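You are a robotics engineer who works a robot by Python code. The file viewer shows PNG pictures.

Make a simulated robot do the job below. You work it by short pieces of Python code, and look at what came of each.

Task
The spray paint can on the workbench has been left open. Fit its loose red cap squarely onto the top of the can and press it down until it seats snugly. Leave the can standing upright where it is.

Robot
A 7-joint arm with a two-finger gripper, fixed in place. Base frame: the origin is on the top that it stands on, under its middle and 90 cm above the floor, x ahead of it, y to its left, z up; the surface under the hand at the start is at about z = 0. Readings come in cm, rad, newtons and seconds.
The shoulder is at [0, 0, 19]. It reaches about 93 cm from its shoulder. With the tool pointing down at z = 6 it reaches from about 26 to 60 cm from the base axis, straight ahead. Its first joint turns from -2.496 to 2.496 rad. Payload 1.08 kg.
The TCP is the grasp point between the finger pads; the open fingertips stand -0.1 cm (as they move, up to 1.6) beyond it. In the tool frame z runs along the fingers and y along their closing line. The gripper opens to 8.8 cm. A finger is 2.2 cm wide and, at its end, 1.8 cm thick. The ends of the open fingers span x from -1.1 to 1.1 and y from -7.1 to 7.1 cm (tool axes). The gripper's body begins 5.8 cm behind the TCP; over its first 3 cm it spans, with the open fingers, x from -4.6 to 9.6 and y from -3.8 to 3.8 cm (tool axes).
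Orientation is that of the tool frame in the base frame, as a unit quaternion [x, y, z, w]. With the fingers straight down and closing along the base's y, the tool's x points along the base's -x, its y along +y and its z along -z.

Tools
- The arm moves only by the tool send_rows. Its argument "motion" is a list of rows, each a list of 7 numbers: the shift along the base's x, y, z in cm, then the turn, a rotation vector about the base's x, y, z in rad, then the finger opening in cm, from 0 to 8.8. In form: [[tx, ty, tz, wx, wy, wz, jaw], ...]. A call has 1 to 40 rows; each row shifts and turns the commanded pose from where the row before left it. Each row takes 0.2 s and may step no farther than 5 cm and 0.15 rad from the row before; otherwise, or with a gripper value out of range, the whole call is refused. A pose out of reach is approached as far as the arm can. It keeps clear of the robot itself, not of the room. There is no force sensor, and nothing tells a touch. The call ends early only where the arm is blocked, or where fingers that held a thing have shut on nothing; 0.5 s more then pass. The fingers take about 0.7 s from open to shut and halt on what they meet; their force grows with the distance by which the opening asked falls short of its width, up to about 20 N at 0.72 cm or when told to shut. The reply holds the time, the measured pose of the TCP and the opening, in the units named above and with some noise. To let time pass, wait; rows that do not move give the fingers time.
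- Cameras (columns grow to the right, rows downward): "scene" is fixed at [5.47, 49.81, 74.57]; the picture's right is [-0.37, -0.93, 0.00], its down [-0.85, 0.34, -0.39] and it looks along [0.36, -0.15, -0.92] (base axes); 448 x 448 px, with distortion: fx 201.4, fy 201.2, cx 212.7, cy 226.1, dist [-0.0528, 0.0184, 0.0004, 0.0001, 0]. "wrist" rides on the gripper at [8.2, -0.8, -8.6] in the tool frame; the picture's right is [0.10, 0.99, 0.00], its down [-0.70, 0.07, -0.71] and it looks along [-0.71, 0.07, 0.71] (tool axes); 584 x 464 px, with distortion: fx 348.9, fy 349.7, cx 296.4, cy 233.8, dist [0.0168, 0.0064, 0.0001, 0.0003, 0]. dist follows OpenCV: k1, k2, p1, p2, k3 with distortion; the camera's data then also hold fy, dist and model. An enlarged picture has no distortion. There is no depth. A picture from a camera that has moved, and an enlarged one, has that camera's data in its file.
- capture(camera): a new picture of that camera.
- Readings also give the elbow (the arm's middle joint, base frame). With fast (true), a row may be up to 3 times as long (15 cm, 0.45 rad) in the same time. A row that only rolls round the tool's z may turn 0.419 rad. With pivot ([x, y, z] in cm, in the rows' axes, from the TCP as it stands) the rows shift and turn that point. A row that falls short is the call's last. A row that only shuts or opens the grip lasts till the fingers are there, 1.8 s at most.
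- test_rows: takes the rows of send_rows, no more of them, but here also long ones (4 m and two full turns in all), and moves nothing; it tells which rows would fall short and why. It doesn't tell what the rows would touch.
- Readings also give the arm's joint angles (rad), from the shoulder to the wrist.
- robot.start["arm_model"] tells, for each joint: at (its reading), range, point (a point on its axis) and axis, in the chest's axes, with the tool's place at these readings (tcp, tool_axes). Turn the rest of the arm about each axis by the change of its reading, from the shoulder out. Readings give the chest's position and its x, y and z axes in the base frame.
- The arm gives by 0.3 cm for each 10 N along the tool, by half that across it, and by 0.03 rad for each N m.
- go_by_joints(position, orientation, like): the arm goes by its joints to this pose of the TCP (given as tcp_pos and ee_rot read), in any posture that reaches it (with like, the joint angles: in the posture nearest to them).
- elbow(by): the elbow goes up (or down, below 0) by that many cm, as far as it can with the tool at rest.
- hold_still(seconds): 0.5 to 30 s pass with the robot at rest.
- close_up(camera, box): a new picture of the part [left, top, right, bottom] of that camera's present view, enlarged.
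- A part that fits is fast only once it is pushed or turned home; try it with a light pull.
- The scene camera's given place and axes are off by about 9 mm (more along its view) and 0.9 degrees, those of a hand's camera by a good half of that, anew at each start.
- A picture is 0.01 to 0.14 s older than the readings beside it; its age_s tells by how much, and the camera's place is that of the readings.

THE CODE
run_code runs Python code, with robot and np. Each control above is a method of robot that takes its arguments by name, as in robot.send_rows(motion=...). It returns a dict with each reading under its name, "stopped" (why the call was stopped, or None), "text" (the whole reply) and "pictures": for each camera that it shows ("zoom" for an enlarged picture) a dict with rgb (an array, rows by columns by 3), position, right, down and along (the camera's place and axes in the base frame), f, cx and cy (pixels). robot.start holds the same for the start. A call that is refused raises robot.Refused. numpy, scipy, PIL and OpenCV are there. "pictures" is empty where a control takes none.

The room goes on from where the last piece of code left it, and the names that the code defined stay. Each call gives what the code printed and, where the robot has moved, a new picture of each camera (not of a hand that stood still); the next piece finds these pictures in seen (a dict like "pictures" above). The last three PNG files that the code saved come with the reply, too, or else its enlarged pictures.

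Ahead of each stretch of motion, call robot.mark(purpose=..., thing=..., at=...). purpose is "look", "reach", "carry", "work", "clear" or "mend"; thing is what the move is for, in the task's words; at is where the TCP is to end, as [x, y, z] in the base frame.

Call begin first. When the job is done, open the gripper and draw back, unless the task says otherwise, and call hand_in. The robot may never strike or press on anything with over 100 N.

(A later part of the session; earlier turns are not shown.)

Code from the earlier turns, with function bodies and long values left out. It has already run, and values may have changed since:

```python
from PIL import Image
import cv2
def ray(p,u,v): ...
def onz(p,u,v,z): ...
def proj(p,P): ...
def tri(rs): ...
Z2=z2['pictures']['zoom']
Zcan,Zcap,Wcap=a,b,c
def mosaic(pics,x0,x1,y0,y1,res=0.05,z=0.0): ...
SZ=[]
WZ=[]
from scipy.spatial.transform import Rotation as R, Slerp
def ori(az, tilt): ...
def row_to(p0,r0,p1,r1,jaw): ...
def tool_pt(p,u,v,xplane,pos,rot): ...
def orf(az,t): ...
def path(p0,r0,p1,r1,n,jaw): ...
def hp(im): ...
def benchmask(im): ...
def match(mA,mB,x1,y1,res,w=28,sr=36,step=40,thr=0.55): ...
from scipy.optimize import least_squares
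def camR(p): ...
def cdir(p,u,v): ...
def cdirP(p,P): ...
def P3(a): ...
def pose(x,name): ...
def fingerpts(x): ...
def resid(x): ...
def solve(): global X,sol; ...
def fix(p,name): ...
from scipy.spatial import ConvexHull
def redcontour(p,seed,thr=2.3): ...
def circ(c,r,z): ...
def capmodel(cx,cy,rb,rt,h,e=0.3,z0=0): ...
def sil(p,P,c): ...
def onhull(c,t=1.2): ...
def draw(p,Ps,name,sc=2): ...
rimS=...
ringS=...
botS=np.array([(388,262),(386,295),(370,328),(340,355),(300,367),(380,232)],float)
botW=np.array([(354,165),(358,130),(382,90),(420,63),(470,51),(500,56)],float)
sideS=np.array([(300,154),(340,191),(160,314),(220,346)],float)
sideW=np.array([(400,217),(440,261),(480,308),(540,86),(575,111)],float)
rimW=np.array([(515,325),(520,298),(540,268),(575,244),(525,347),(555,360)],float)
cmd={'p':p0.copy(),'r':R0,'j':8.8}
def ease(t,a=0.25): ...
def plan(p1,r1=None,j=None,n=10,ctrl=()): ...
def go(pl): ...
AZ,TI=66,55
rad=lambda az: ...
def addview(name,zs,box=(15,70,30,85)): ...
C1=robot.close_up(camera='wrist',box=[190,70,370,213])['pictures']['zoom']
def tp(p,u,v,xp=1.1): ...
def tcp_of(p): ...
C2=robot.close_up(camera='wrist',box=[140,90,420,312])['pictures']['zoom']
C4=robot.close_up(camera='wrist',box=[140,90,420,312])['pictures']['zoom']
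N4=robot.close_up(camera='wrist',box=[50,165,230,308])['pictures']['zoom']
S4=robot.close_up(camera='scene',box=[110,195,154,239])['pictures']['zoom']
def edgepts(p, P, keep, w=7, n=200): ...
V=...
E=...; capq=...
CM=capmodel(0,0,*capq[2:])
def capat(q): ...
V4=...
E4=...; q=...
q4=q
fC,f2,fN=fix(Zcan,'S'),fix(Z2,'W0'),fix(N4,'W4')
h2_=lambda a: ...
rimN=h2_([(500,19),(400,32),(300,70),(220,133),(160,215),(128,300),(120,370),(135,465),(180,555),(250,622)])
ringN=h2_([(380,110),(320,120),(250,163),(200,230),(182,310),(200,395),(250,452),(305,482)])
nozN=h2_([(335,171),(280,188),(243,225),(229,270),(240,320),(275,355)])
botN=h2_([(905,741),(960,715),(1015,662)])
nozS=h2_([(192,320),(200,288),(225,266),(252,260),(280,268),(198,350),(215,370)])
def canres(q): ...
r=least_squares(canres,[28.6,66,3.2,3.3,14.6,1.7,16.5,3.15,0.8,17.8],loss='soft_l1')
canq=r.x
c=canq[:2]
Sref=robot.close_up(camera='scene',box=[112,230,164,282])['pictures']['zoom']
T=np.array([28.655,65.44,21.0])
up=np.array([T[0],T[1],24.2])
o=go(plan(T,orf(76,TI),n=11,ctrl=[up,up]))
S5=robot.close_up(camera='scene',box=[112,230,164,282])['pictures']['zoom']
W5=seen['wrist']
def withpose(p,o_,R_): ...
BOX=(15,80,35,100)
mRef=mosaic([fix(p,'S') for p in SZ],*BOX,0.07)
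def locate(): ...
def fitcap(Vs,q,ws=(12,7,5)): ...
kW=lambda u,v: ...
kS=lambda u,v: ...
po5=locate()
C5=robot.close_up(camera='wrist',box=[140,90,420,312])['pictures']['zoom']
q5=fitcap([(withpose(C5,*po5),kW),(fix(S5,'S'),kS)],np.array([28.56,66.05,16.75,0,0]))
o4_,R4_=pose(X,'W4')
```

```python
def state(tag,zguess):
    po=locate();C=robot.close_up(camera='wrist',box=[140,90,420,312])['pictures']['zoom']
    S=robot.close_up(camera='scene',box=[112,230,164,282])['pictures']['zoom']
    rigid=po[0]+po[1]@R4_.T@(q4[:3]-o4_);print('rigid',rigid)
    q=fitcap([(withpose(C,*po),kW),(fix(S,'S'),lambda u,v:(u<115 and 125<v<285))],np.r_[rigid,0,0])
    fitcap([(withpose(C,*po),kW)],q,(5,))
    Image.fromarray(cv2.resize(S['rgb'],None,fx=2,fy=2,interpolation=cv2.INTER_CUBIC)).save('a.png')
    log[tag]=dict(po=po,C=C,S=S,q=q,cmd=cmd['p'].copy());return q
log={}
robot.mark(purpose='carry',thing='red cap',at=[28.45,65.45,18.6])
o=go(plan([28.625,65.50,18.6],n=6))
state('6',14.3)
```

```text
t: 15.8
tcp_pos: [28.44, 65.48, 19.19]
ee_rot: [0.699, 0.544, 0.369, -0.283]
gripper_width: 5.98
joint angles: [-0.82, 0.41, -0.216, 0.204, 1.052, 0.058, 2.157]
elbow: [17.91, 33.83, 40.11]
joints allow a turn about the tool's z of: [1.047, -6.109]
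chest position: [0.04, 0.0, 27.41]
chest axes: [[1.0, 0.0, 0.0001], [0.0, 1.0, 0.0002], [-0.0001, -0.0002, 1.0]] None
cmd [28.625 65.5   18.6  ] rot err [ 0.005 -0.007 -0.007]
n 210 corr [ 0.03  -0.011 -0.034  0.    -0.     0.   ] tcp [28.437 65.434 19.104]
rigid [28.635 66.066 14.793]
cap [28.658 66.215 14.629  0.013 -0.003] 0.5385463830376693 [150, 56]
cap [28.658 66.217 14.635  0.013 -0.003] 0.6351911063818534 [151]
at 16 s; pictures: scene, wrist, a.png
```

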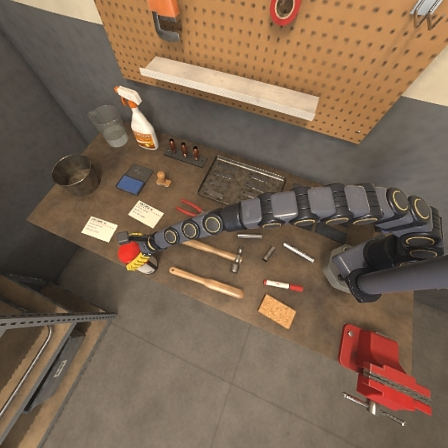

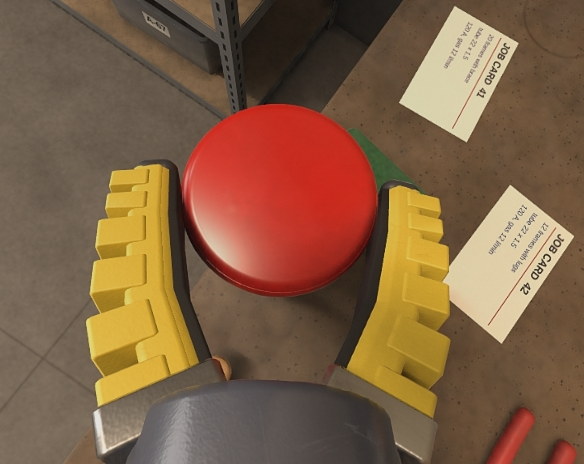

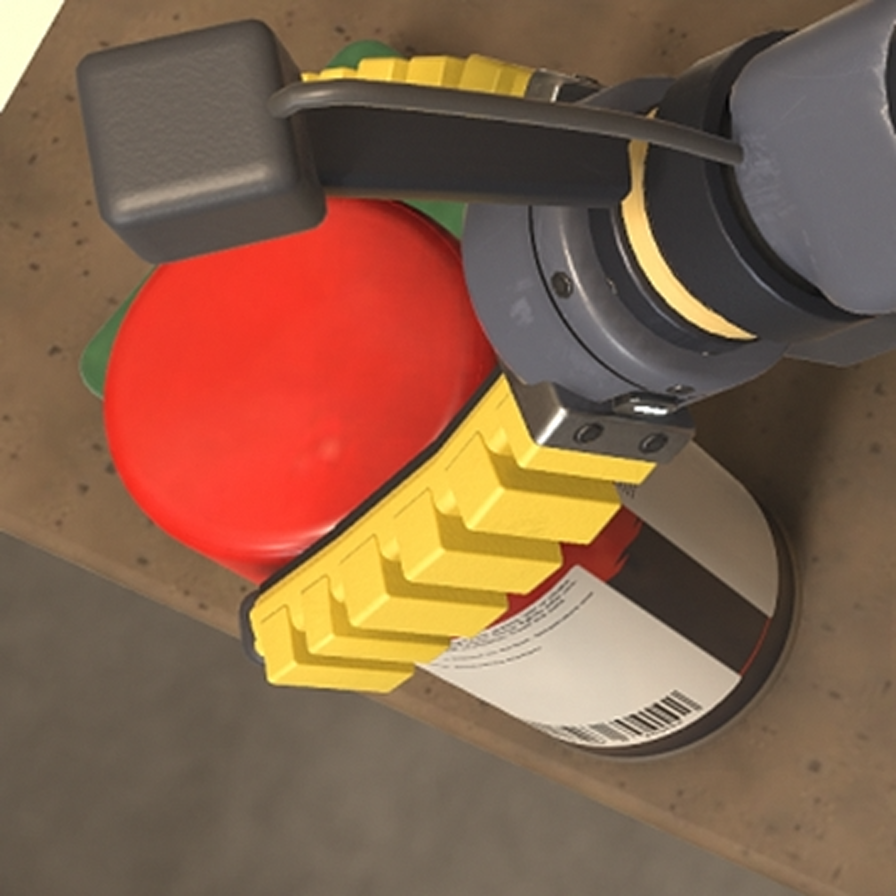

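```python
def canshift(S):
    a=cv2.cvtColor(Sref['rgb'],cv2.COLOR_RGB2GRAY).astype(np.float32);b=cv2.cvtColor(S['rgb'],cv2.COLOR_RGB2GRAY).astype(np.float32)
    out=[]
    for (u,v,w) in ((335,355,18),(287,298,10)):
        r=cv2.matchTemplate(b[v-w-12:v+w+12,u-w-12:u+w+12],a[v-w:v+w,u-w:u+w],cv2.TM_CCOEFF_NORMED)
        r=cv2.resize(r,None,fx=9,fy=9,interpolation=cv2.INTER_CUBIC);k=np.unravel_index(r.argmax(),r.shape)
        out.append([(k[1]-4)/9-12,(k[0]-4)/9-12,r.max()])
    print('can shift px',np.array(out).round(2).tolist())
canshift(log['6']['S'])
robot.mark(purpose='work',thing='red cap',at=[28.45,65.45,18.7])
o=go(plan([28.60,65.50,18.05],n=4))
state('7',14.3);canshift(log['7']['S'])
```

```text
can shift px [[-0.11, 0.0, 1.0], [-0.11, 0.11, 0.99]]
t: 16.8
tcp_pos: [28.42, 65.58, 18.81]
ee_rot: [0.698, 0.543, 0.37, -0.285]
gripper_width: 6.03
joint angles: [-0.817, 0.415, -0.218, 0.201, 1.054, 0.056, 2.154]
elbow: [17.97, 33.68, 40.02]
joints allow a turn about the tool's z of: [1.222, -6.109]
chest position: [0.04, -0.01, 27.41]
chest axes: [[1.0, 0.0, 0.0001], [0.0, 1.0, 0.0002], [-0.0001, -0.0002, 1.0]] None
cmd [28.6  65.5  18.05] rot err [ 0.011 -0.007 -0.006]
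n 240 corr [-0.062 -0.076 -0.033  0.002  0.001  0.002] tcp [28.537 65.494 18.77 ]
rigid [28.714 66.162 14.463]
cap [29.036 66.153 14.563 -0.037 -0.065] 0.6680540159783988 [111, 54]
cap [29.05  66.154 14.575 -0.038 -0.069] 0.6943780508654811 [111]
can shift px [[-0.67, 0.0, 1.0], [12.33, 9.33, 0.57]]
at 17 s; pictures: scene, wrist, a.png
```

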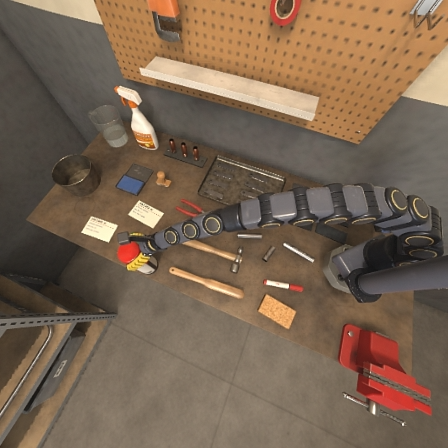

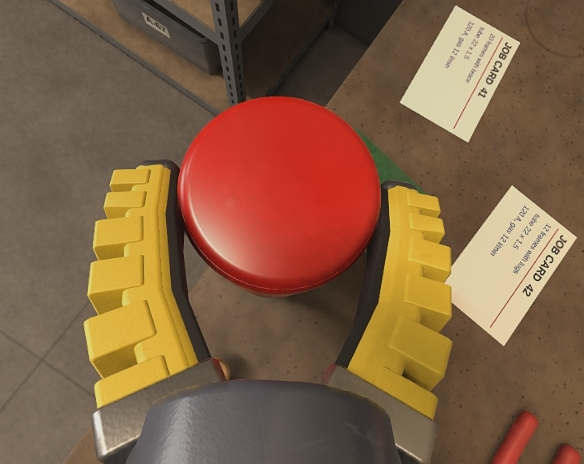

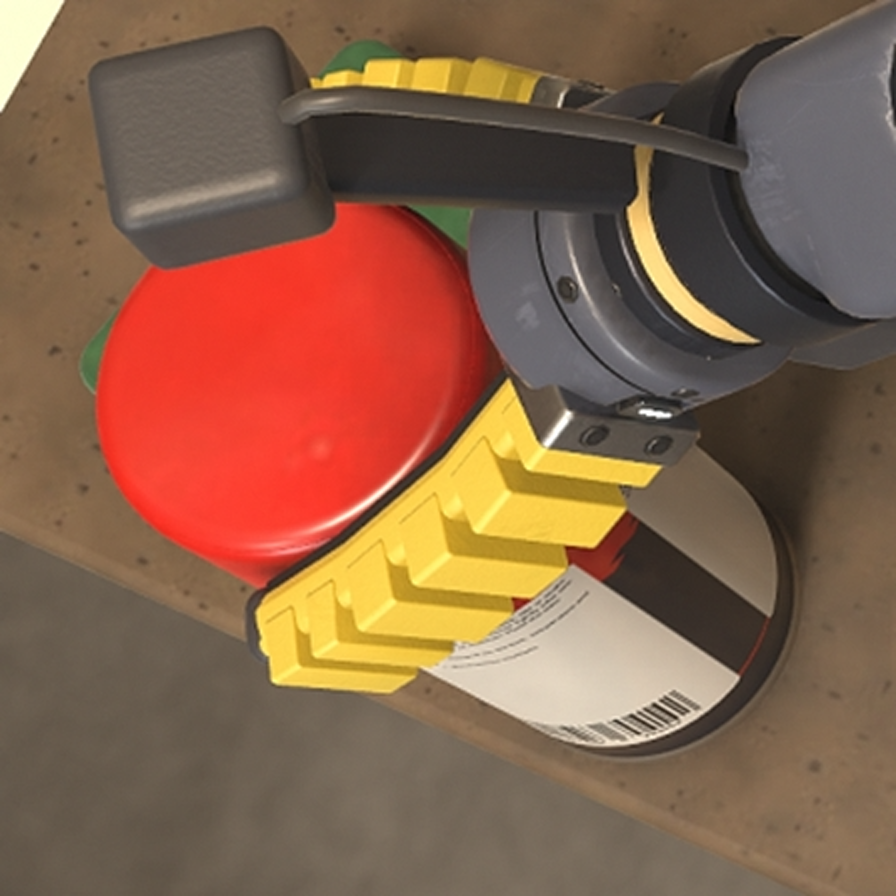

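```python
C7=robot.close_up(camera='wrist',box=[130,80,430,318])['pictures']['zoom']
B7=robot.close_up(camera='wrist',box=[200,215,360,342])['pictures']['zoom']
po=log['7']['po']
Vs=[(withpose(C7,*po),lambda u,v:v<190),(fix(log['7']['S'],'S'),lambda u,v:(u<128 and 140<v<290) or (205<u<232 and v<130))]
q7=fitcap(Vs,np.array([28.7,66.3,14.8,0,0]),(14,8,5))
draw(Vs[0][0],[capat(q7)[:240],circ(canq[:2],3.3,14.0)],'a.png')
g=(255*(B7['rgb']/255.)**0.55).astype(np.uint8)
Image.fromarray(cv2.resize(g,None,fx=2,fy=2,interpolation=cv2.INTER_CUBIC)).save('b.png')
Image.fromarray(np.hstack([log['6']['C']['rgb'],log['7']['C']['rgb']])).save('c.png')
```

```text
cap [28.731 66.225 14.868  0.008 -0.019] 0.24603106099107208 [89, 63]
at 17 s; pictures: a.png, b.png, c.png
```

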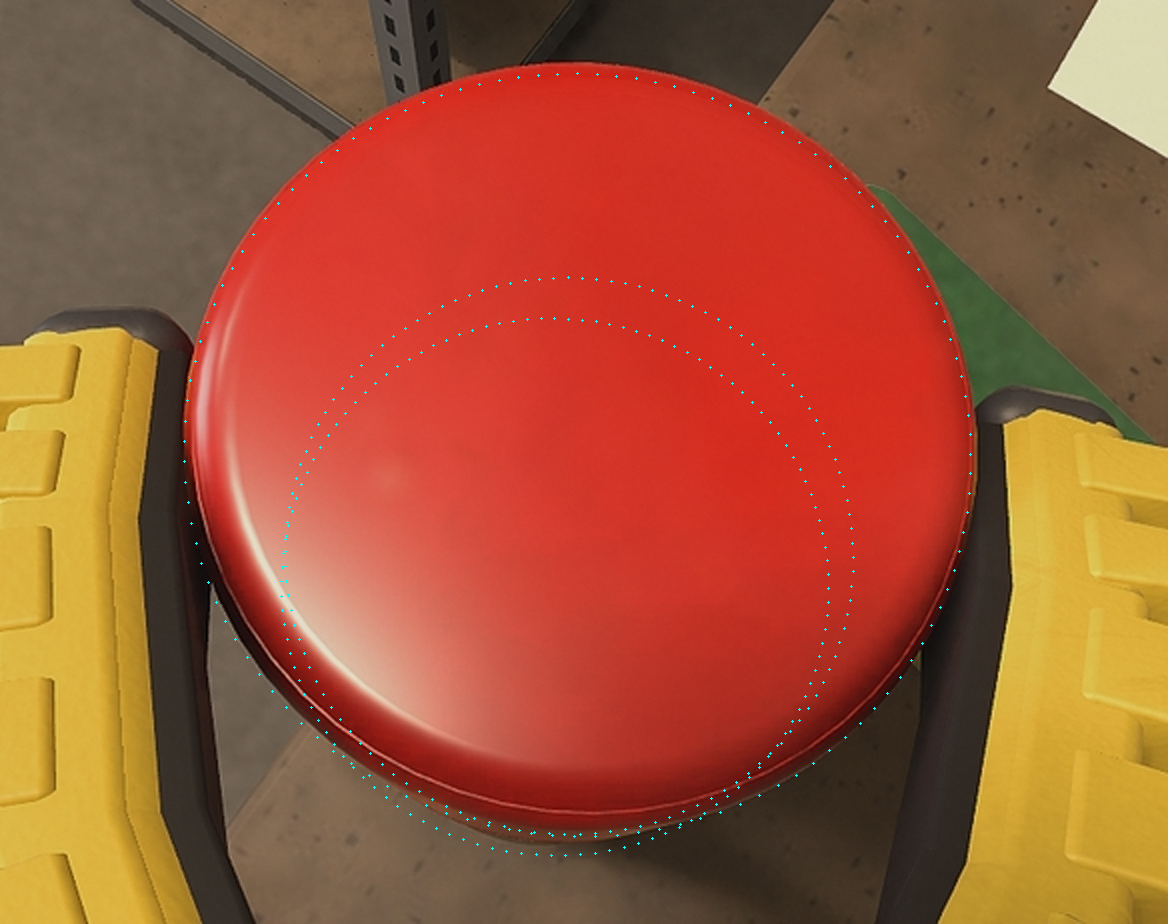

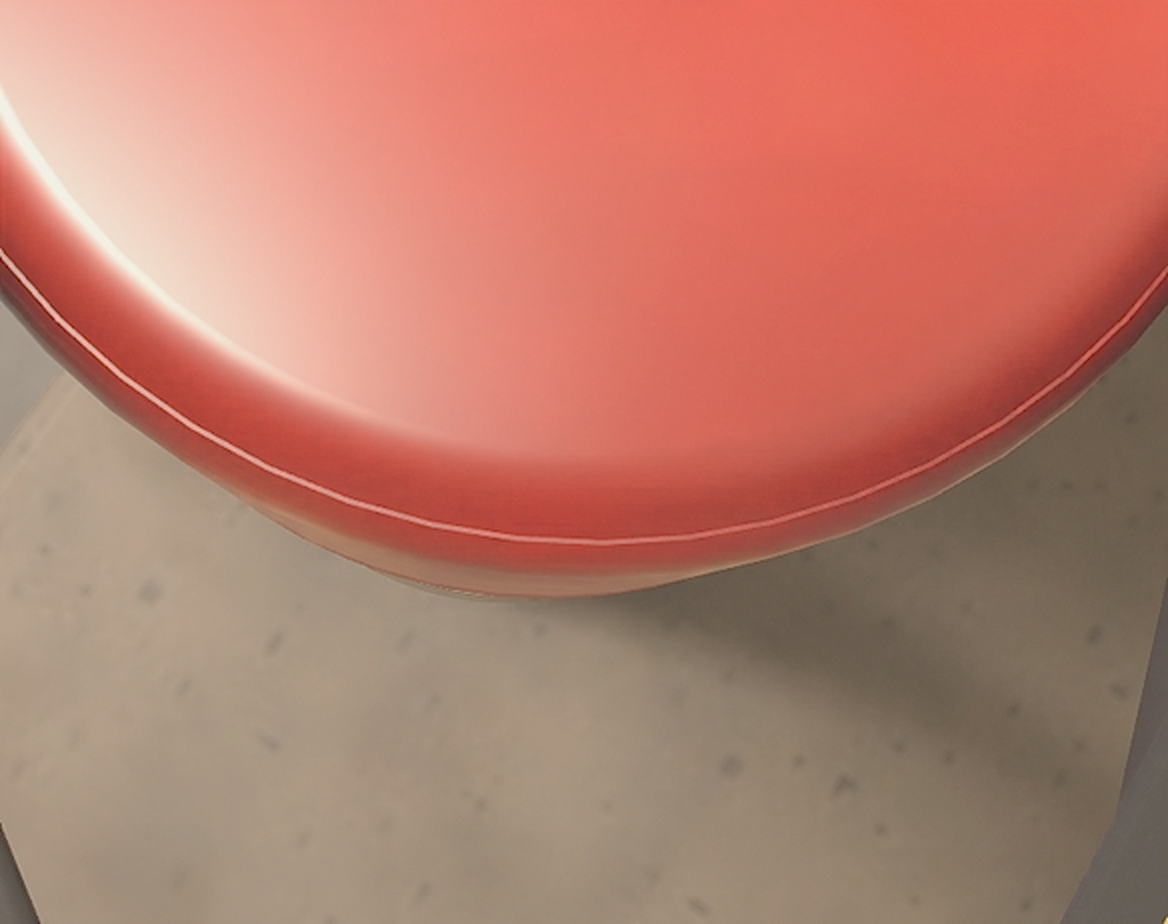

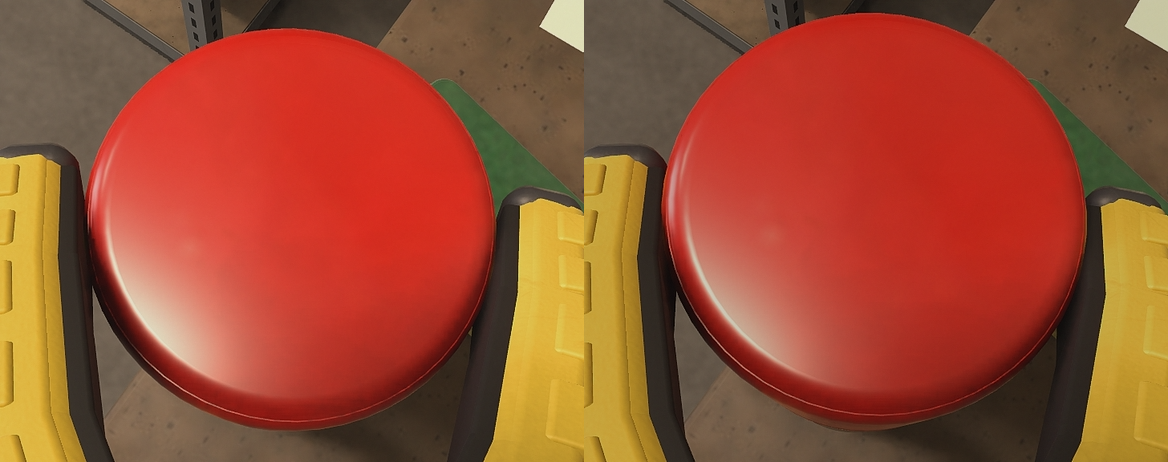

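```python
def ridge(p,P,keep,w=6):
    Q=proj(p,P);T=np.roll(Q,-1,0)-np.roll(Q,1,0);T/=np.linalg.norm(T,axis=1)[:,None];N=np.c_[T[:,1],-T[:,0]]
    g=p['rgb'].astype(np.float32).sum(2);im=cv2.GaussianBlur(g,(0,0),0.6);out=[];ss=np.arange(-w-2,w+2.01,0.25)
    for q,nn,tt in zip(Q,N,T):
        if not keep(*q): continue
        pts=(q+ss[None,:,None]*nn+np.arange(-3,4)[:,None,None]*tt).astype(np.float32)
        pr=cv2.remap(im,pts[...,0],pts[...,1],cv2.INTER_CUBIC).mean(0)
        sc=np.minimum(pr[8:-8]-pr[:-16],pr[8:-8]-pr[16:]);k=sc.argmax()
        if sc[k]>5: out.append(q+ss[k+8]*nn)
    return np.array(out)
Vt=[(fix(Wcap,'W0'),lambda u,v:True),(fix(C1,'W1'),lambda u,v:v>120),(fix(C2,'W2'),lambda u,v:v>130)]
y=np.array([capq[0],capq[1],3.1,4.85])
for w in (8,4):
    Es=[ridge(p,circ(y[:2],y[2],y[3]),k,w) for p,k in Vt]
    r=least_squares(lambda y:np.concatenate([sil(p,circ(y[:2],y[2],y[3]),e) for (p,k),e in zip(Vt,Es)]),y,loss='cauchy');y=r.x
print('seam',y,np.median(np.abs(r.fun)),[len(e) for e in Es])
SM=circ((0,0),y[2],y[3]-X[12])
def seamat(q): return R.from_rotvec([q[3],q[4],0]).apply(SM)+q[:3]
def fit2(Vsil,Vseam,q,man=()):
    for w in (9,5,3):
        E=[edgepts(p,capat(q),k,w) for p,k in Vsil];F=[ridge(p,seamat(q),k,w) for p,k in Vseam]
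        r=least_squares(lambda q:np.concatenate([sil(p,capat(q),e) for (p,k),e in zip(Vsil,E)]+[sil(p,seamat(q),e) for (p,k),e in zip(Vseam,F)]+[3*sil(p,capat(q)[:120],e) for p,e in man]),q,loss='soft_l1');q=r.x
    print(q,'top',R.from_rotvec([q[3],q[4],0]).apply([0,0,4.85])+q[:3],np.median(np.abs(r.fun)).round(2),[len(e) for e in E+F]);return q
ks=lambda u,v:v>130
fit2([(fix(C2,'W2'),kW)],[(fix(C2,'W2'),ks)],np.array([capq[0],capq[1],0.04,0,0]))
fit2([(fix(C4,'W4'),kW)],[(fix(C4,'W4'),ks)],q4)
p=withpose(C5,*po5);fit2([(p,kW)],[(p,ks)],np.array([28.59,65.94,16.69,0,0]))
p=withpose(log['6']['C'],*log['6']['po']);fit2([(p,lambda u,v:v<195)],[(p,ks)],np.array([28.63,66.06,14.79,0,0]))
p=withpose(C7,*po);pb=withpose(B7,*po)
fit2([(p,lambda u,v:v<190)],[(p,ks),(pb,lambda u,v:5<u<578 and v>100)],np.array([28.7,66.2,14.8,0,0]))
bot=h2_([(280,526),(350,562),(440,587),(550,598),(640,589)])
q7=fit2([(p,lambda u,v:v<190)],[(p,ks),(pb,lambda u,v:5<u<578 and v>100)],np.array([28.7,66.2,14.8,0,0]),[(pb,bot)])
pb['rgb']=g
draw(pb,[capat(q7)[:120],seamat(q7),circ(canq[:2],3.3,14.0),circ(canq[:2],3.3,0.5)],'a.png')
Image.fromarray(cv2.resize(np.hstack([Sref['rgb'][200:400,180:410],log['7']['S']['rgb'][200:400,180:410]]),None,fx=3,fy=3,interpolation=cv2.INTER_CUBIC)).save('b.png')
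a=cv2.cvtColor(Sref['rgb'],cv2.COLOR_RGB2GRAY);b=cv2.cvtColor(log['7']['S']['rgb'],cv2.COLOR_RGB2GRAY)
pts=np.array([[335,355],[290,303],[270,328],[250,320],[316,276],[300,368]],np.float32)
print(cv2.calcOpticalFlowPyrLK(a,b,pts,None,winSize=(13,13),maxLevel=1)[0]-pts)
```

```text
seam [40.258 60.203  3.095  4.969] 0.6362164856426489 [102, 75, 76]
[40.223 60.103  0.059 -0.018  0.007] top [40.257 60.19   4.908] 0.6 [151, 77]
[36.575 62.213 19.977 -0.011 -0.003] top [36.563 62.265 24.826] 0.57 [152, 71]
[28.599 65.907 16.705 -0.012 -0.007] top [28.564 65.966 21.554] 0.47 [147, 71]
[28.585 66.011 14.842 -0.014  0.004] top [28.603 66.078 19.692] 0.23 [89, 71]
[28.632 66.15  14.86  -0.019  0.012] top [28.692 66.242 19.708] 0.25 [90, 76, 33]
[28.636 66.148 14.861 -0.019  0.011] top [28.69  66.243 19.709] 0.21 [89, 74, 33]
[[ -0.69   -0.063]
 [ -2.543   0.194]
 [ -2.189  -0.141]
 [-26.054 -12.135]
 [ -2.607   0.264]
 [ -0.64   -0.044]]
at 17 s; pictures: a.png, b.png
```

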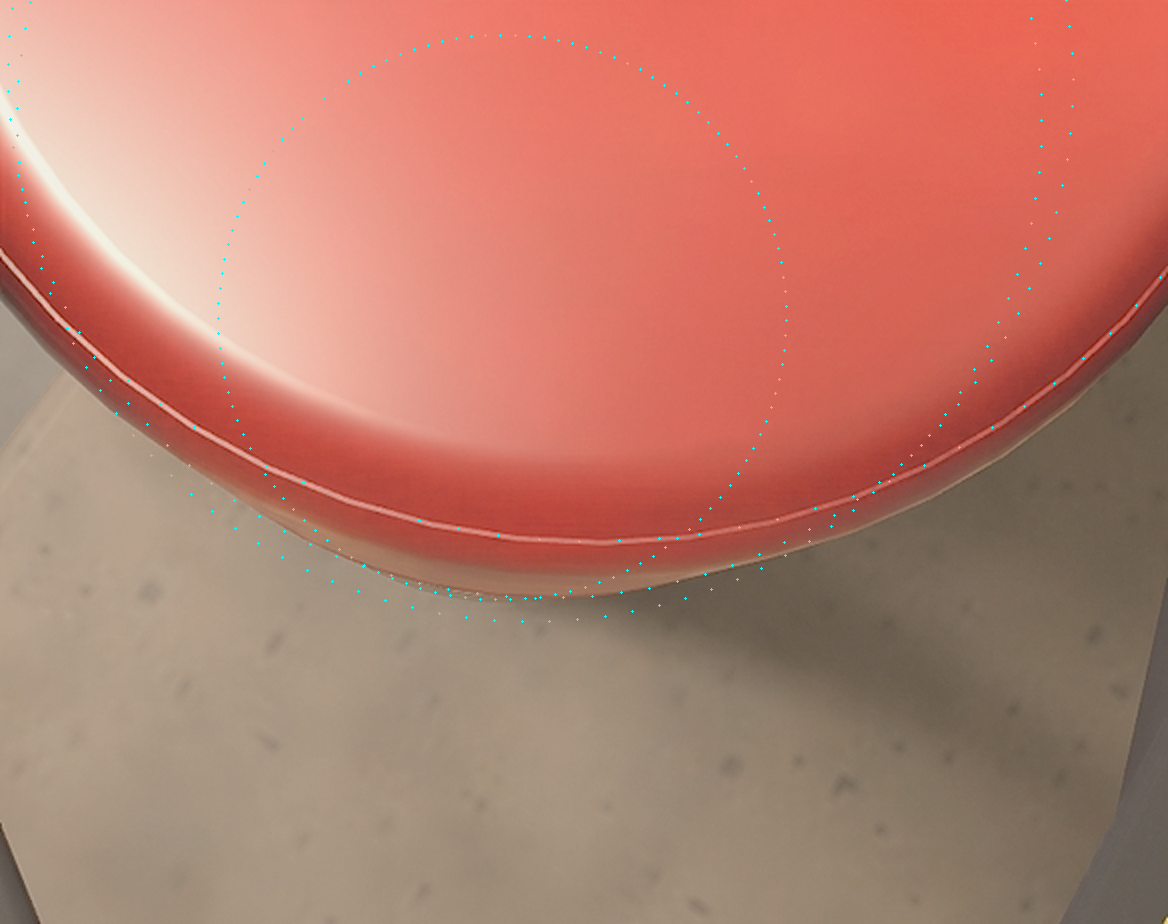

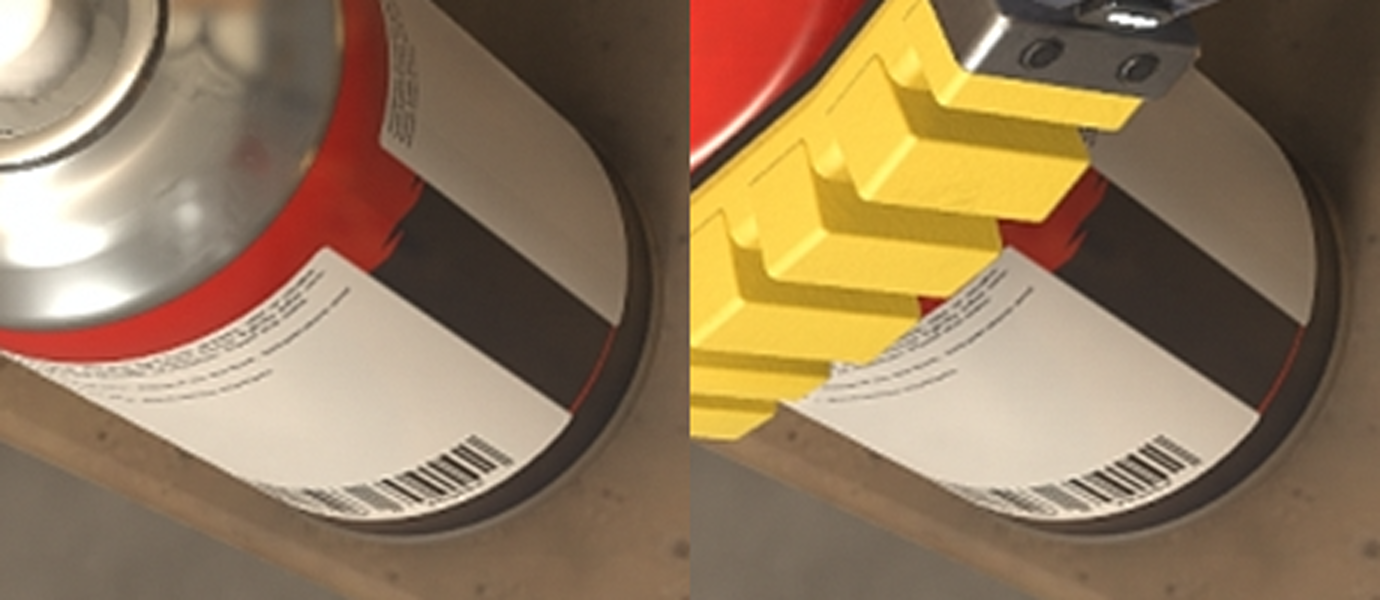

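```python
fC=fix(Zcan,'S')
e=edgepts(fC,circ(canq[:2],3.2,14.6),lambda u,v:(u+v*0.75>300),9)
r=least_squares(lambda y:sil(fC,circ(canq[:2],*y),e),[3.2,14.6],loss='cauchy');print('paint edge',r.x,np.median(np.abs(r.fun)))
e2=edgepts(fC,circ(canq[:2],3.2,14.6),lambda u,v:(u+v*0.75<270),9)
r2=least_squares(lambda y:sil(fC,circ(canq[:2],*y),e2),[3.2,14.6],loss='cauchy');print('far outline',r2.x,np.median(np.abs(r2.fun)))
r3=least_squares(lambda y:sil(fN,circ(canq[:2],*y),rimN),[3.2,14.6]);print('far outline wrist',r3.x)
draw(fC,[circ(canq[:2],*r.x),circ(canq[:2],3.26,14.85)],'a.png',3)
p=fix(WZ[4],'W0');uv=proj(p,circ(canq[:2],*r.x));print(uv.min(0),uv.max(0))
draw(f2,[circ(canq[:2],*r.x),circ(canq[:2],3.26,14.85)],'b.png',2)
```

```text
paint edge [ 3.105 14.431] 0.5342739031230792
far outline [ 3.046 14.826] 0.41023365570288206
far outline wrist [ 3.11  14.689]
[526.927 315.699] [757.467 488.53 ]
at 17 s; pictures: a.png, b.png
```

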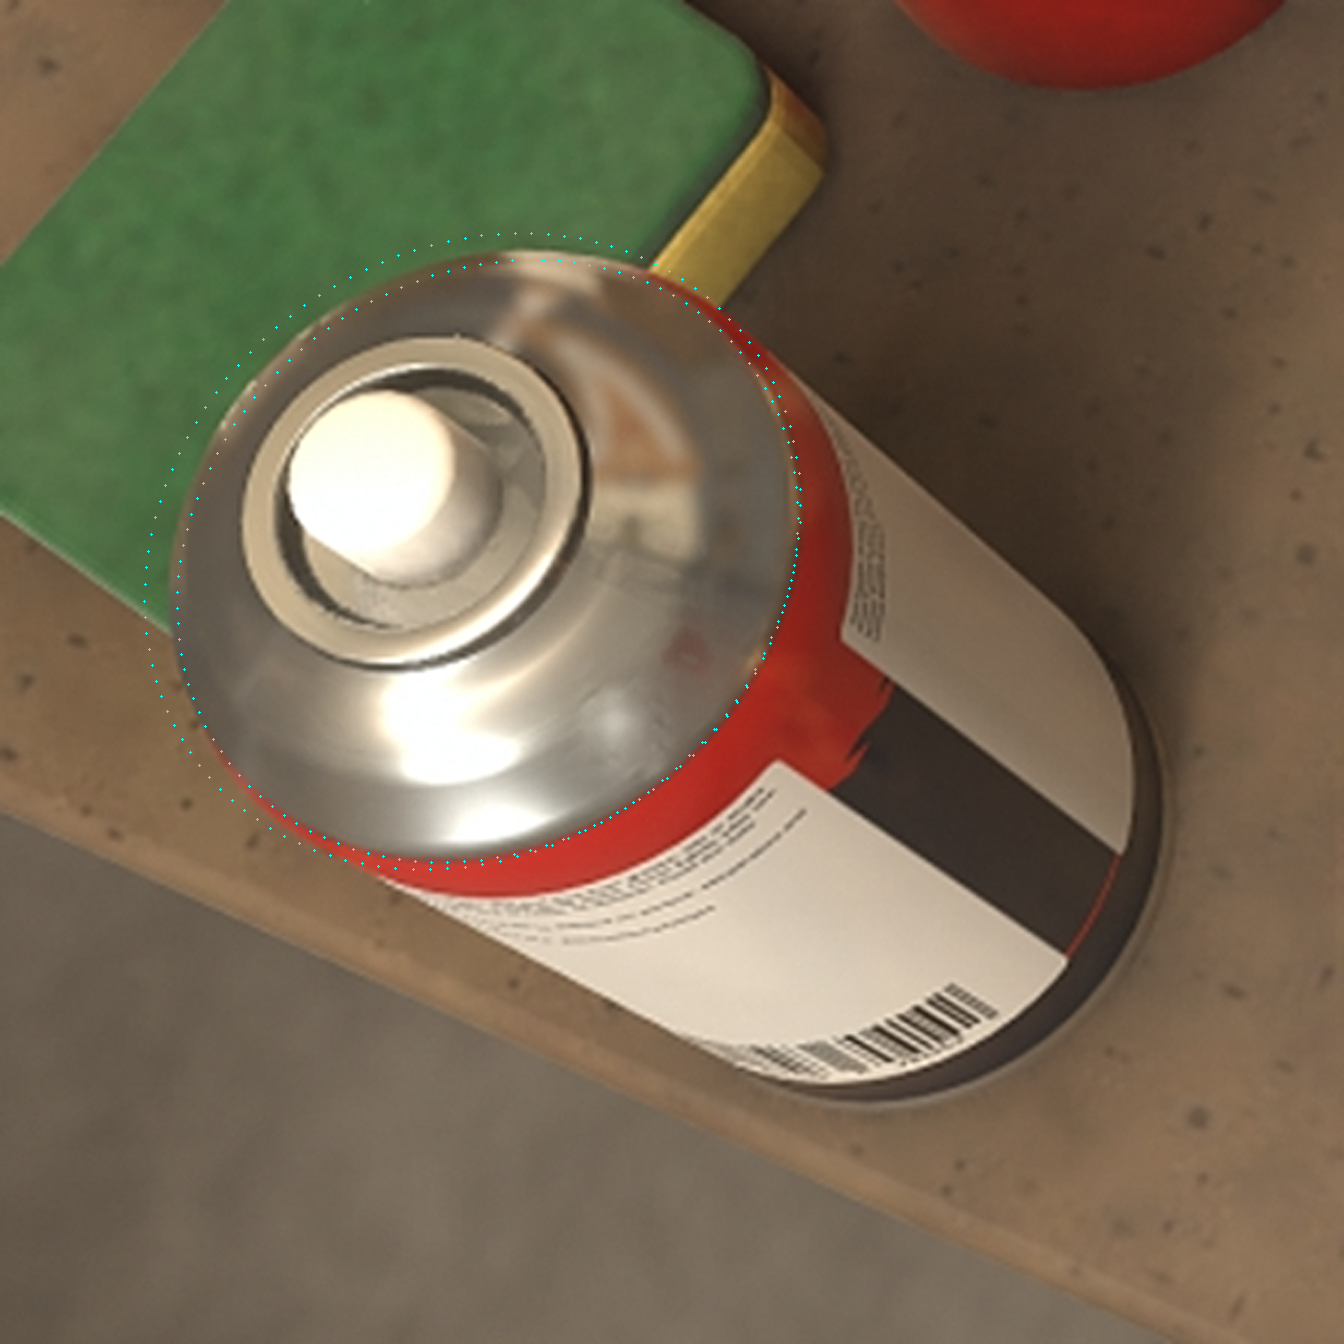

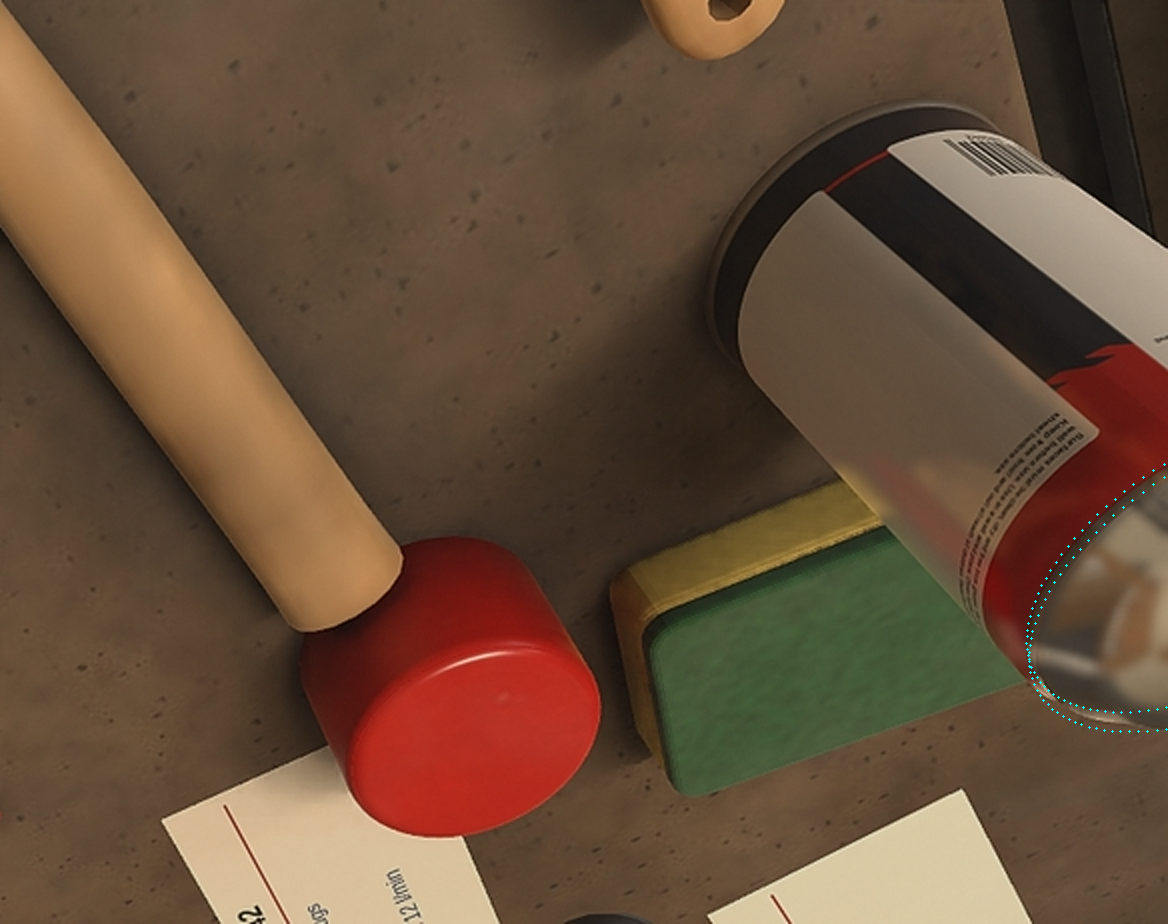

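```python
def flow(S):
    a=cv2.cvtColor(Sref['rgb'],cv2.COLOR_RGB2GRAY);b=cv2.cvtColor(S['rgb'],cv2.COLOR_RGB2GRAY)
    pts=np.array([[335,355],[290,303],[270,328],[316,276],[300,368]],np.float32)
    print('can flow px',(cv2.calcOpticalFlowPyrLK(a,b,pts,None,winSize=(15,15),maxLevel=1)[0]-pts).round(1).tolist())
def state2(tag,guess):
    po=locate();C=robot.close_up(camera='wrist',box=[130,80,430,318])['pictures']['zoom']
    S=robot.close_up(camera='scene',box=[112,230,164,282])['pictures']['zoom']
    p=withpose(C,*po);q=fit2([(p,lambda u,v:v<190)],[(p,ks)],np.r_[guess,-0.012,0]);flow(S)
    Image.fromarray(cv2.resize(S['rgb'],None,fx=2,fy=2,interpolation=cv2.INTER_CUBIC)).save('a.png')
    log[tag]=dict(po=po,C=C,S=S,q=q,cmd=cmd['p'].copy());return q
robot.mark(purpose='work',thing='red cap',at=[28.45,65.4,19.3])
o=go(plan([28.66,65.45,19.25],n=5))
state2('8',[28.56,66.07,15.3])
```

```text
t: 18.1
tcp_pos: [28.39, 65.4, 19.22]
ee_rot: [0.7, 0.545, 0.365, -0.283]
gripper_width: 6.03
joint angles: [-0.841, 0.408, -0.199, 0.208, 1.038, 0.063, 2.159]
elbow: [18.08, 33.58, 40.49]
joints allow a turn about the tool's z of: [1.047, -6.109]
chest position: [0.04, 0.0, 27.41]
chest axes: [[1.0, 0.0, 0.0], [0.0, 1.0, 0.0], [0.0, 0.0, 1.0]] None
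cmd [28.66 65.45 19.25] rot err [-0.    -0.002 -0.004]
n 215 corr [-0.067 -0.082 -0.011  0.    -0.001  0.002] tcp [28.422 65.314 19.276]
[28.549 65.974 15.372 -0.019  0.012] top [28.61  66.068 20.221] 0.28 [90, 76]
can flow px [[-0.20000000298023224, 0.10000000149011612], [-0.4000000059604645, 0.4000000059604645], [-5.099999904632568, 2.299999952316284], [-0.5, 0.5], [-0.20000000298023224, 0.10000000149011612]]
at 18 s; pictures: scene, wrist, a.png
```

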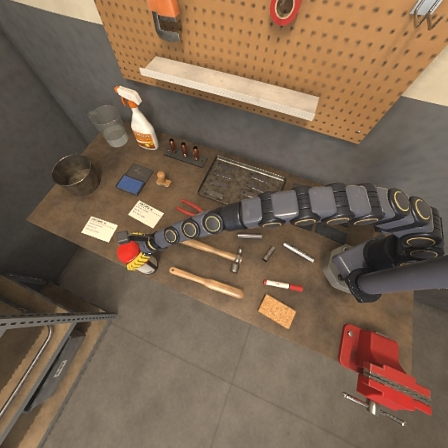

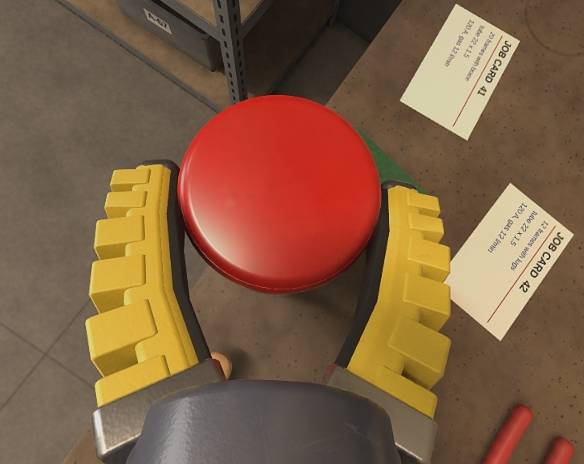

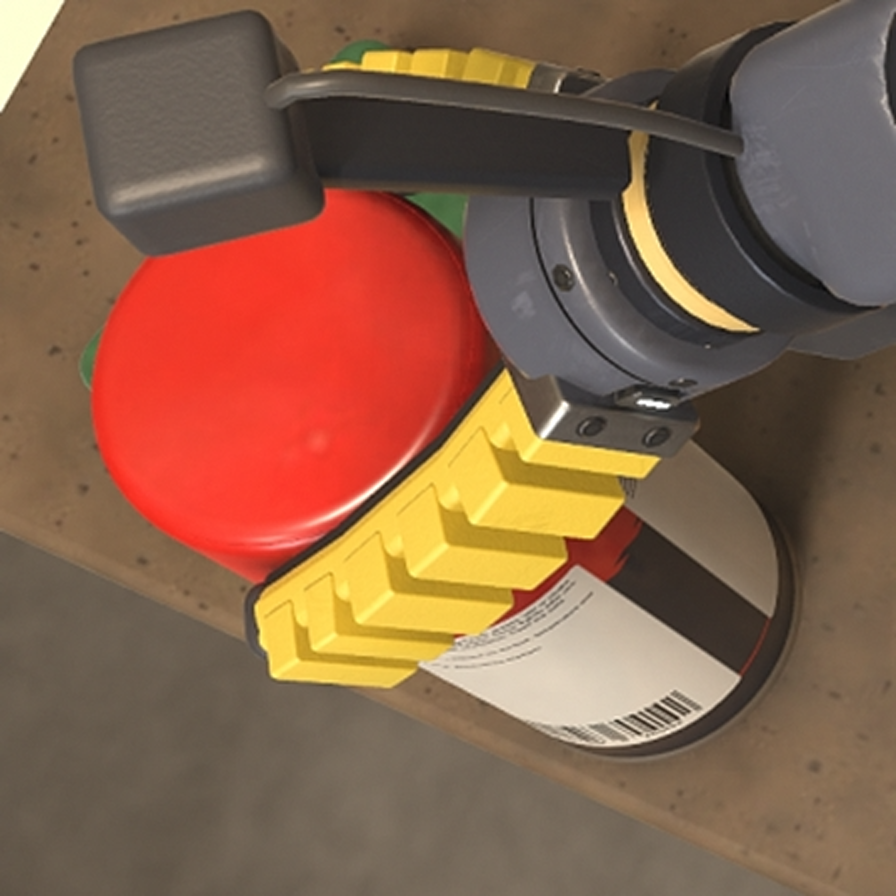

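```python
robot.mark(purpose='mend',thing='red cap',at=[28.42,65.35,18.7])
o=go(plan([28.645,65.46,21.8],n=4))
o=go(plan([28.645,65.46,18.62],n=7))
state2('9',[28.56,66.02,14.86])
```

```text
t: 19.4
tcp_pos: [28.53, 65.29, 21.93]
ee_rot: [0.7, 0.545, 0.365, -0.283]
gripper_width: 6.03
joint angles: [-0.937, 0.387, -0.126, 0.216, 0.939, 0.075, 2.208]
elbow: [17.54, 33.75, 42.49]
joints allow a turn about the tool's z of: [0.873, -6.109]
chest position: [0.04, 0.0, 27.41]
chest axes: [[1.0, 0.0, 0.0], [0.0, 1.0, 0.0], [0.0, 0.0, 1.0]] None
cmd [28.645 65.46  21.8  ] rot err [-0.    -0.002 -0.004]
t: 21.1
tcp_pos: [28.51, 65.37, 18.9]
ee_rot: [0.698, 0.545, 0.367, -0.284]
gripper_width: 6.03
joint angles: [-0.822, 0.412, -0.215, 0.206, 1.073, 0.058, 2.133]
elbow: [17.82, 33.75, 40.05]
joints allow a turn about the tool's z of: [1.047, -6.109]
chest position: [0.04, 0.0, 27.41]
chest axes: [[1.0, 0.0, 0.0], [0.0, 1.0, 0.0], [0.0, 0.0, 1.0]] None
cmd [28.645 65.46  18.62 ] rot err [ 0.004 -0.005 -0.002]
n 203 corr [-0.075  0.063  0.081  0.001  0.001  0.001] tcp [28.396 65.314 18.757]
[28.523 65.986 14.859 -0.019  0.009] top [28.565 66.075 19.708] 0.27 [90, 75]
can flow px [[-0.20000000298023224, 0.10000000149011612], [-31.0, -19.299999237060547], [-13.399999618530273, 4.900000095367432], [-0.6000000238418579, 0.699999988079071], [-0.20000000298023224, 0.10000000149011612]]
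at 21 s; pictures: scene, wrist, a.png
```

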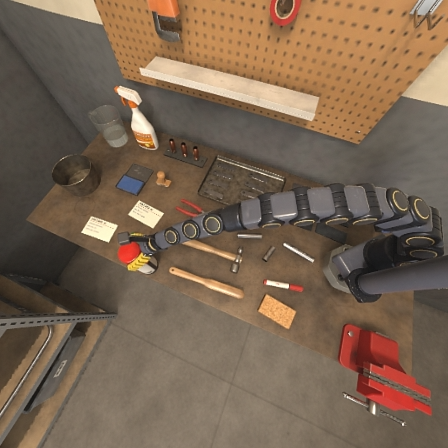

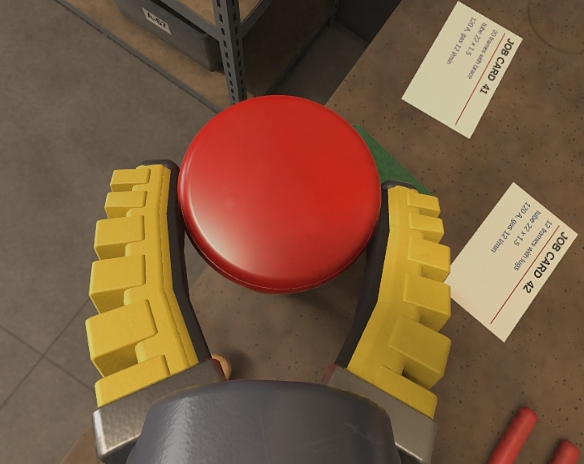

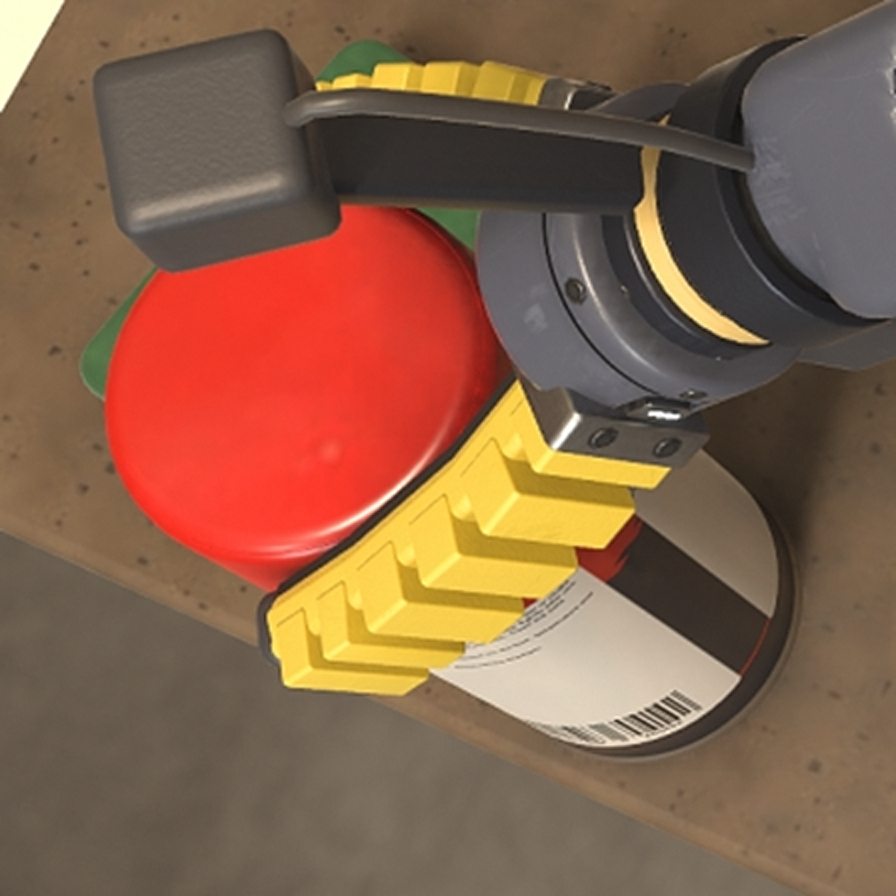

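```python
robot.mark(purpose='reach',thing='red cap',at=[28.42,65.4,22.9])
o=go(plan(cmd['p'],j=7.3,n=1))
o=go(plan([28.655,65.50,22.9],n=5))
state2('10',[28.56,66.02,14.86])
Image.fromarray(log['10']['C']['rgb']).save('b.png')
if abs(log['10']['q'][2]-14.86)<0.3 and np.linalg.norm(log['10']['q'][:2]-canq[:2])<0.25:
    o=go(plan(cmd['p'],j=0,n=1))
    S11=robot.close_up(camera='scene',box=[112,230,164,282])['pictures']['zoom']
    Image.fromarray(cv2.resize(S11['rgb'],None,fx=2,fy=2,interpolation=cv2.INTER_CUBIC)).save('c.png')
```

```text
t: 21.6
tcp_pos: [28.4, 65.31, 18.6]
ee_rot: [0.699, 0.545, 0.367, -0.284]
gripper_width: 7.43
joint angles: [-0.817, 0.412, -0.218, 0.204, 1.077, 0.058, 2.131]
elbow: [17.76, 33.54, 40.23]
joints allow a turn about the tool's z of: [1.047, -6.109]
chest position: [0.04, 0.0, 27.41]
chest axes: [[1.0, 0.0, 0.0], [0.0, 1.0, 0.0], [0.0, 0.0, 1.0]] None
cmd [28.645 65.46  18.62 ] rot err [ 0.004 -0.004 -0.004]
t: 23.0
tcp_pos: [28.49, 65.32, 23.02]
ee_rot: [0.698, 0.545, 0.367, -0.284]
gripper_width: 7.43
joint angles: [-0.976, 0.38, -0.098, 0.218, 0.892, 0.079, 2.232]
elbow: [17.19, 33.63, 43.45]
joints allow a turn about the tool's z of: [0.698, -6.109]
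chest position: [0.04, 0.0, 27.41]
chest axes: [[1.0, 0.0, 0.0], [0.0, 1.0, 0.0], [0.0, 0.0, 1.0]] None
cmd [28.655 65.5   22.9  ] rot err [ 0.004 -0.005 -0.002]
n 367 corr [ 0.097 -0.024 -0.083  0.001  0.     0.002] tcp [28.377 65.336 22.882]
[28.421 66.092 14.808  0.006  0.037] top [28.602 66.062 19.655] 0.45 [61, 104]
can flow px [[-0.20000000298023224, 0.10000000149011612], [-0.4000000059604645, 0.4000000059604645], [-13.399999618530273, 4.800000190734863], [-0.5, 0.5], [-0.20000000298023224, 0.10000000149011612]]
t: 28.2
tcp_pos: [28.47, 65.33, 23.01]
ee_rot: [0.699, 0.545, 0.366, -0.284]
gripper_width: 0.0
joint angles: [-0.976, 0.38, -0.099, 0.218, 0.892, 0.079, 2.232]
elbow: [17.19, 33.63, 43.45]
joints allow a turn about the tool's z of: [0.698, -6.109]
chest position: [0.04, 0.0, 27.41]
chest axes: [[1.0, 0.0, 0.0], [0.0, 1.0, 0.0], [0.0, 0.0, 1.0]] None
cmd [28.655 65.5   22.9  ] rot err [ 0.003 -0.003 -0.003]
at 28 s; pictures: scene, wrist, a.png, b.png, c.png
```

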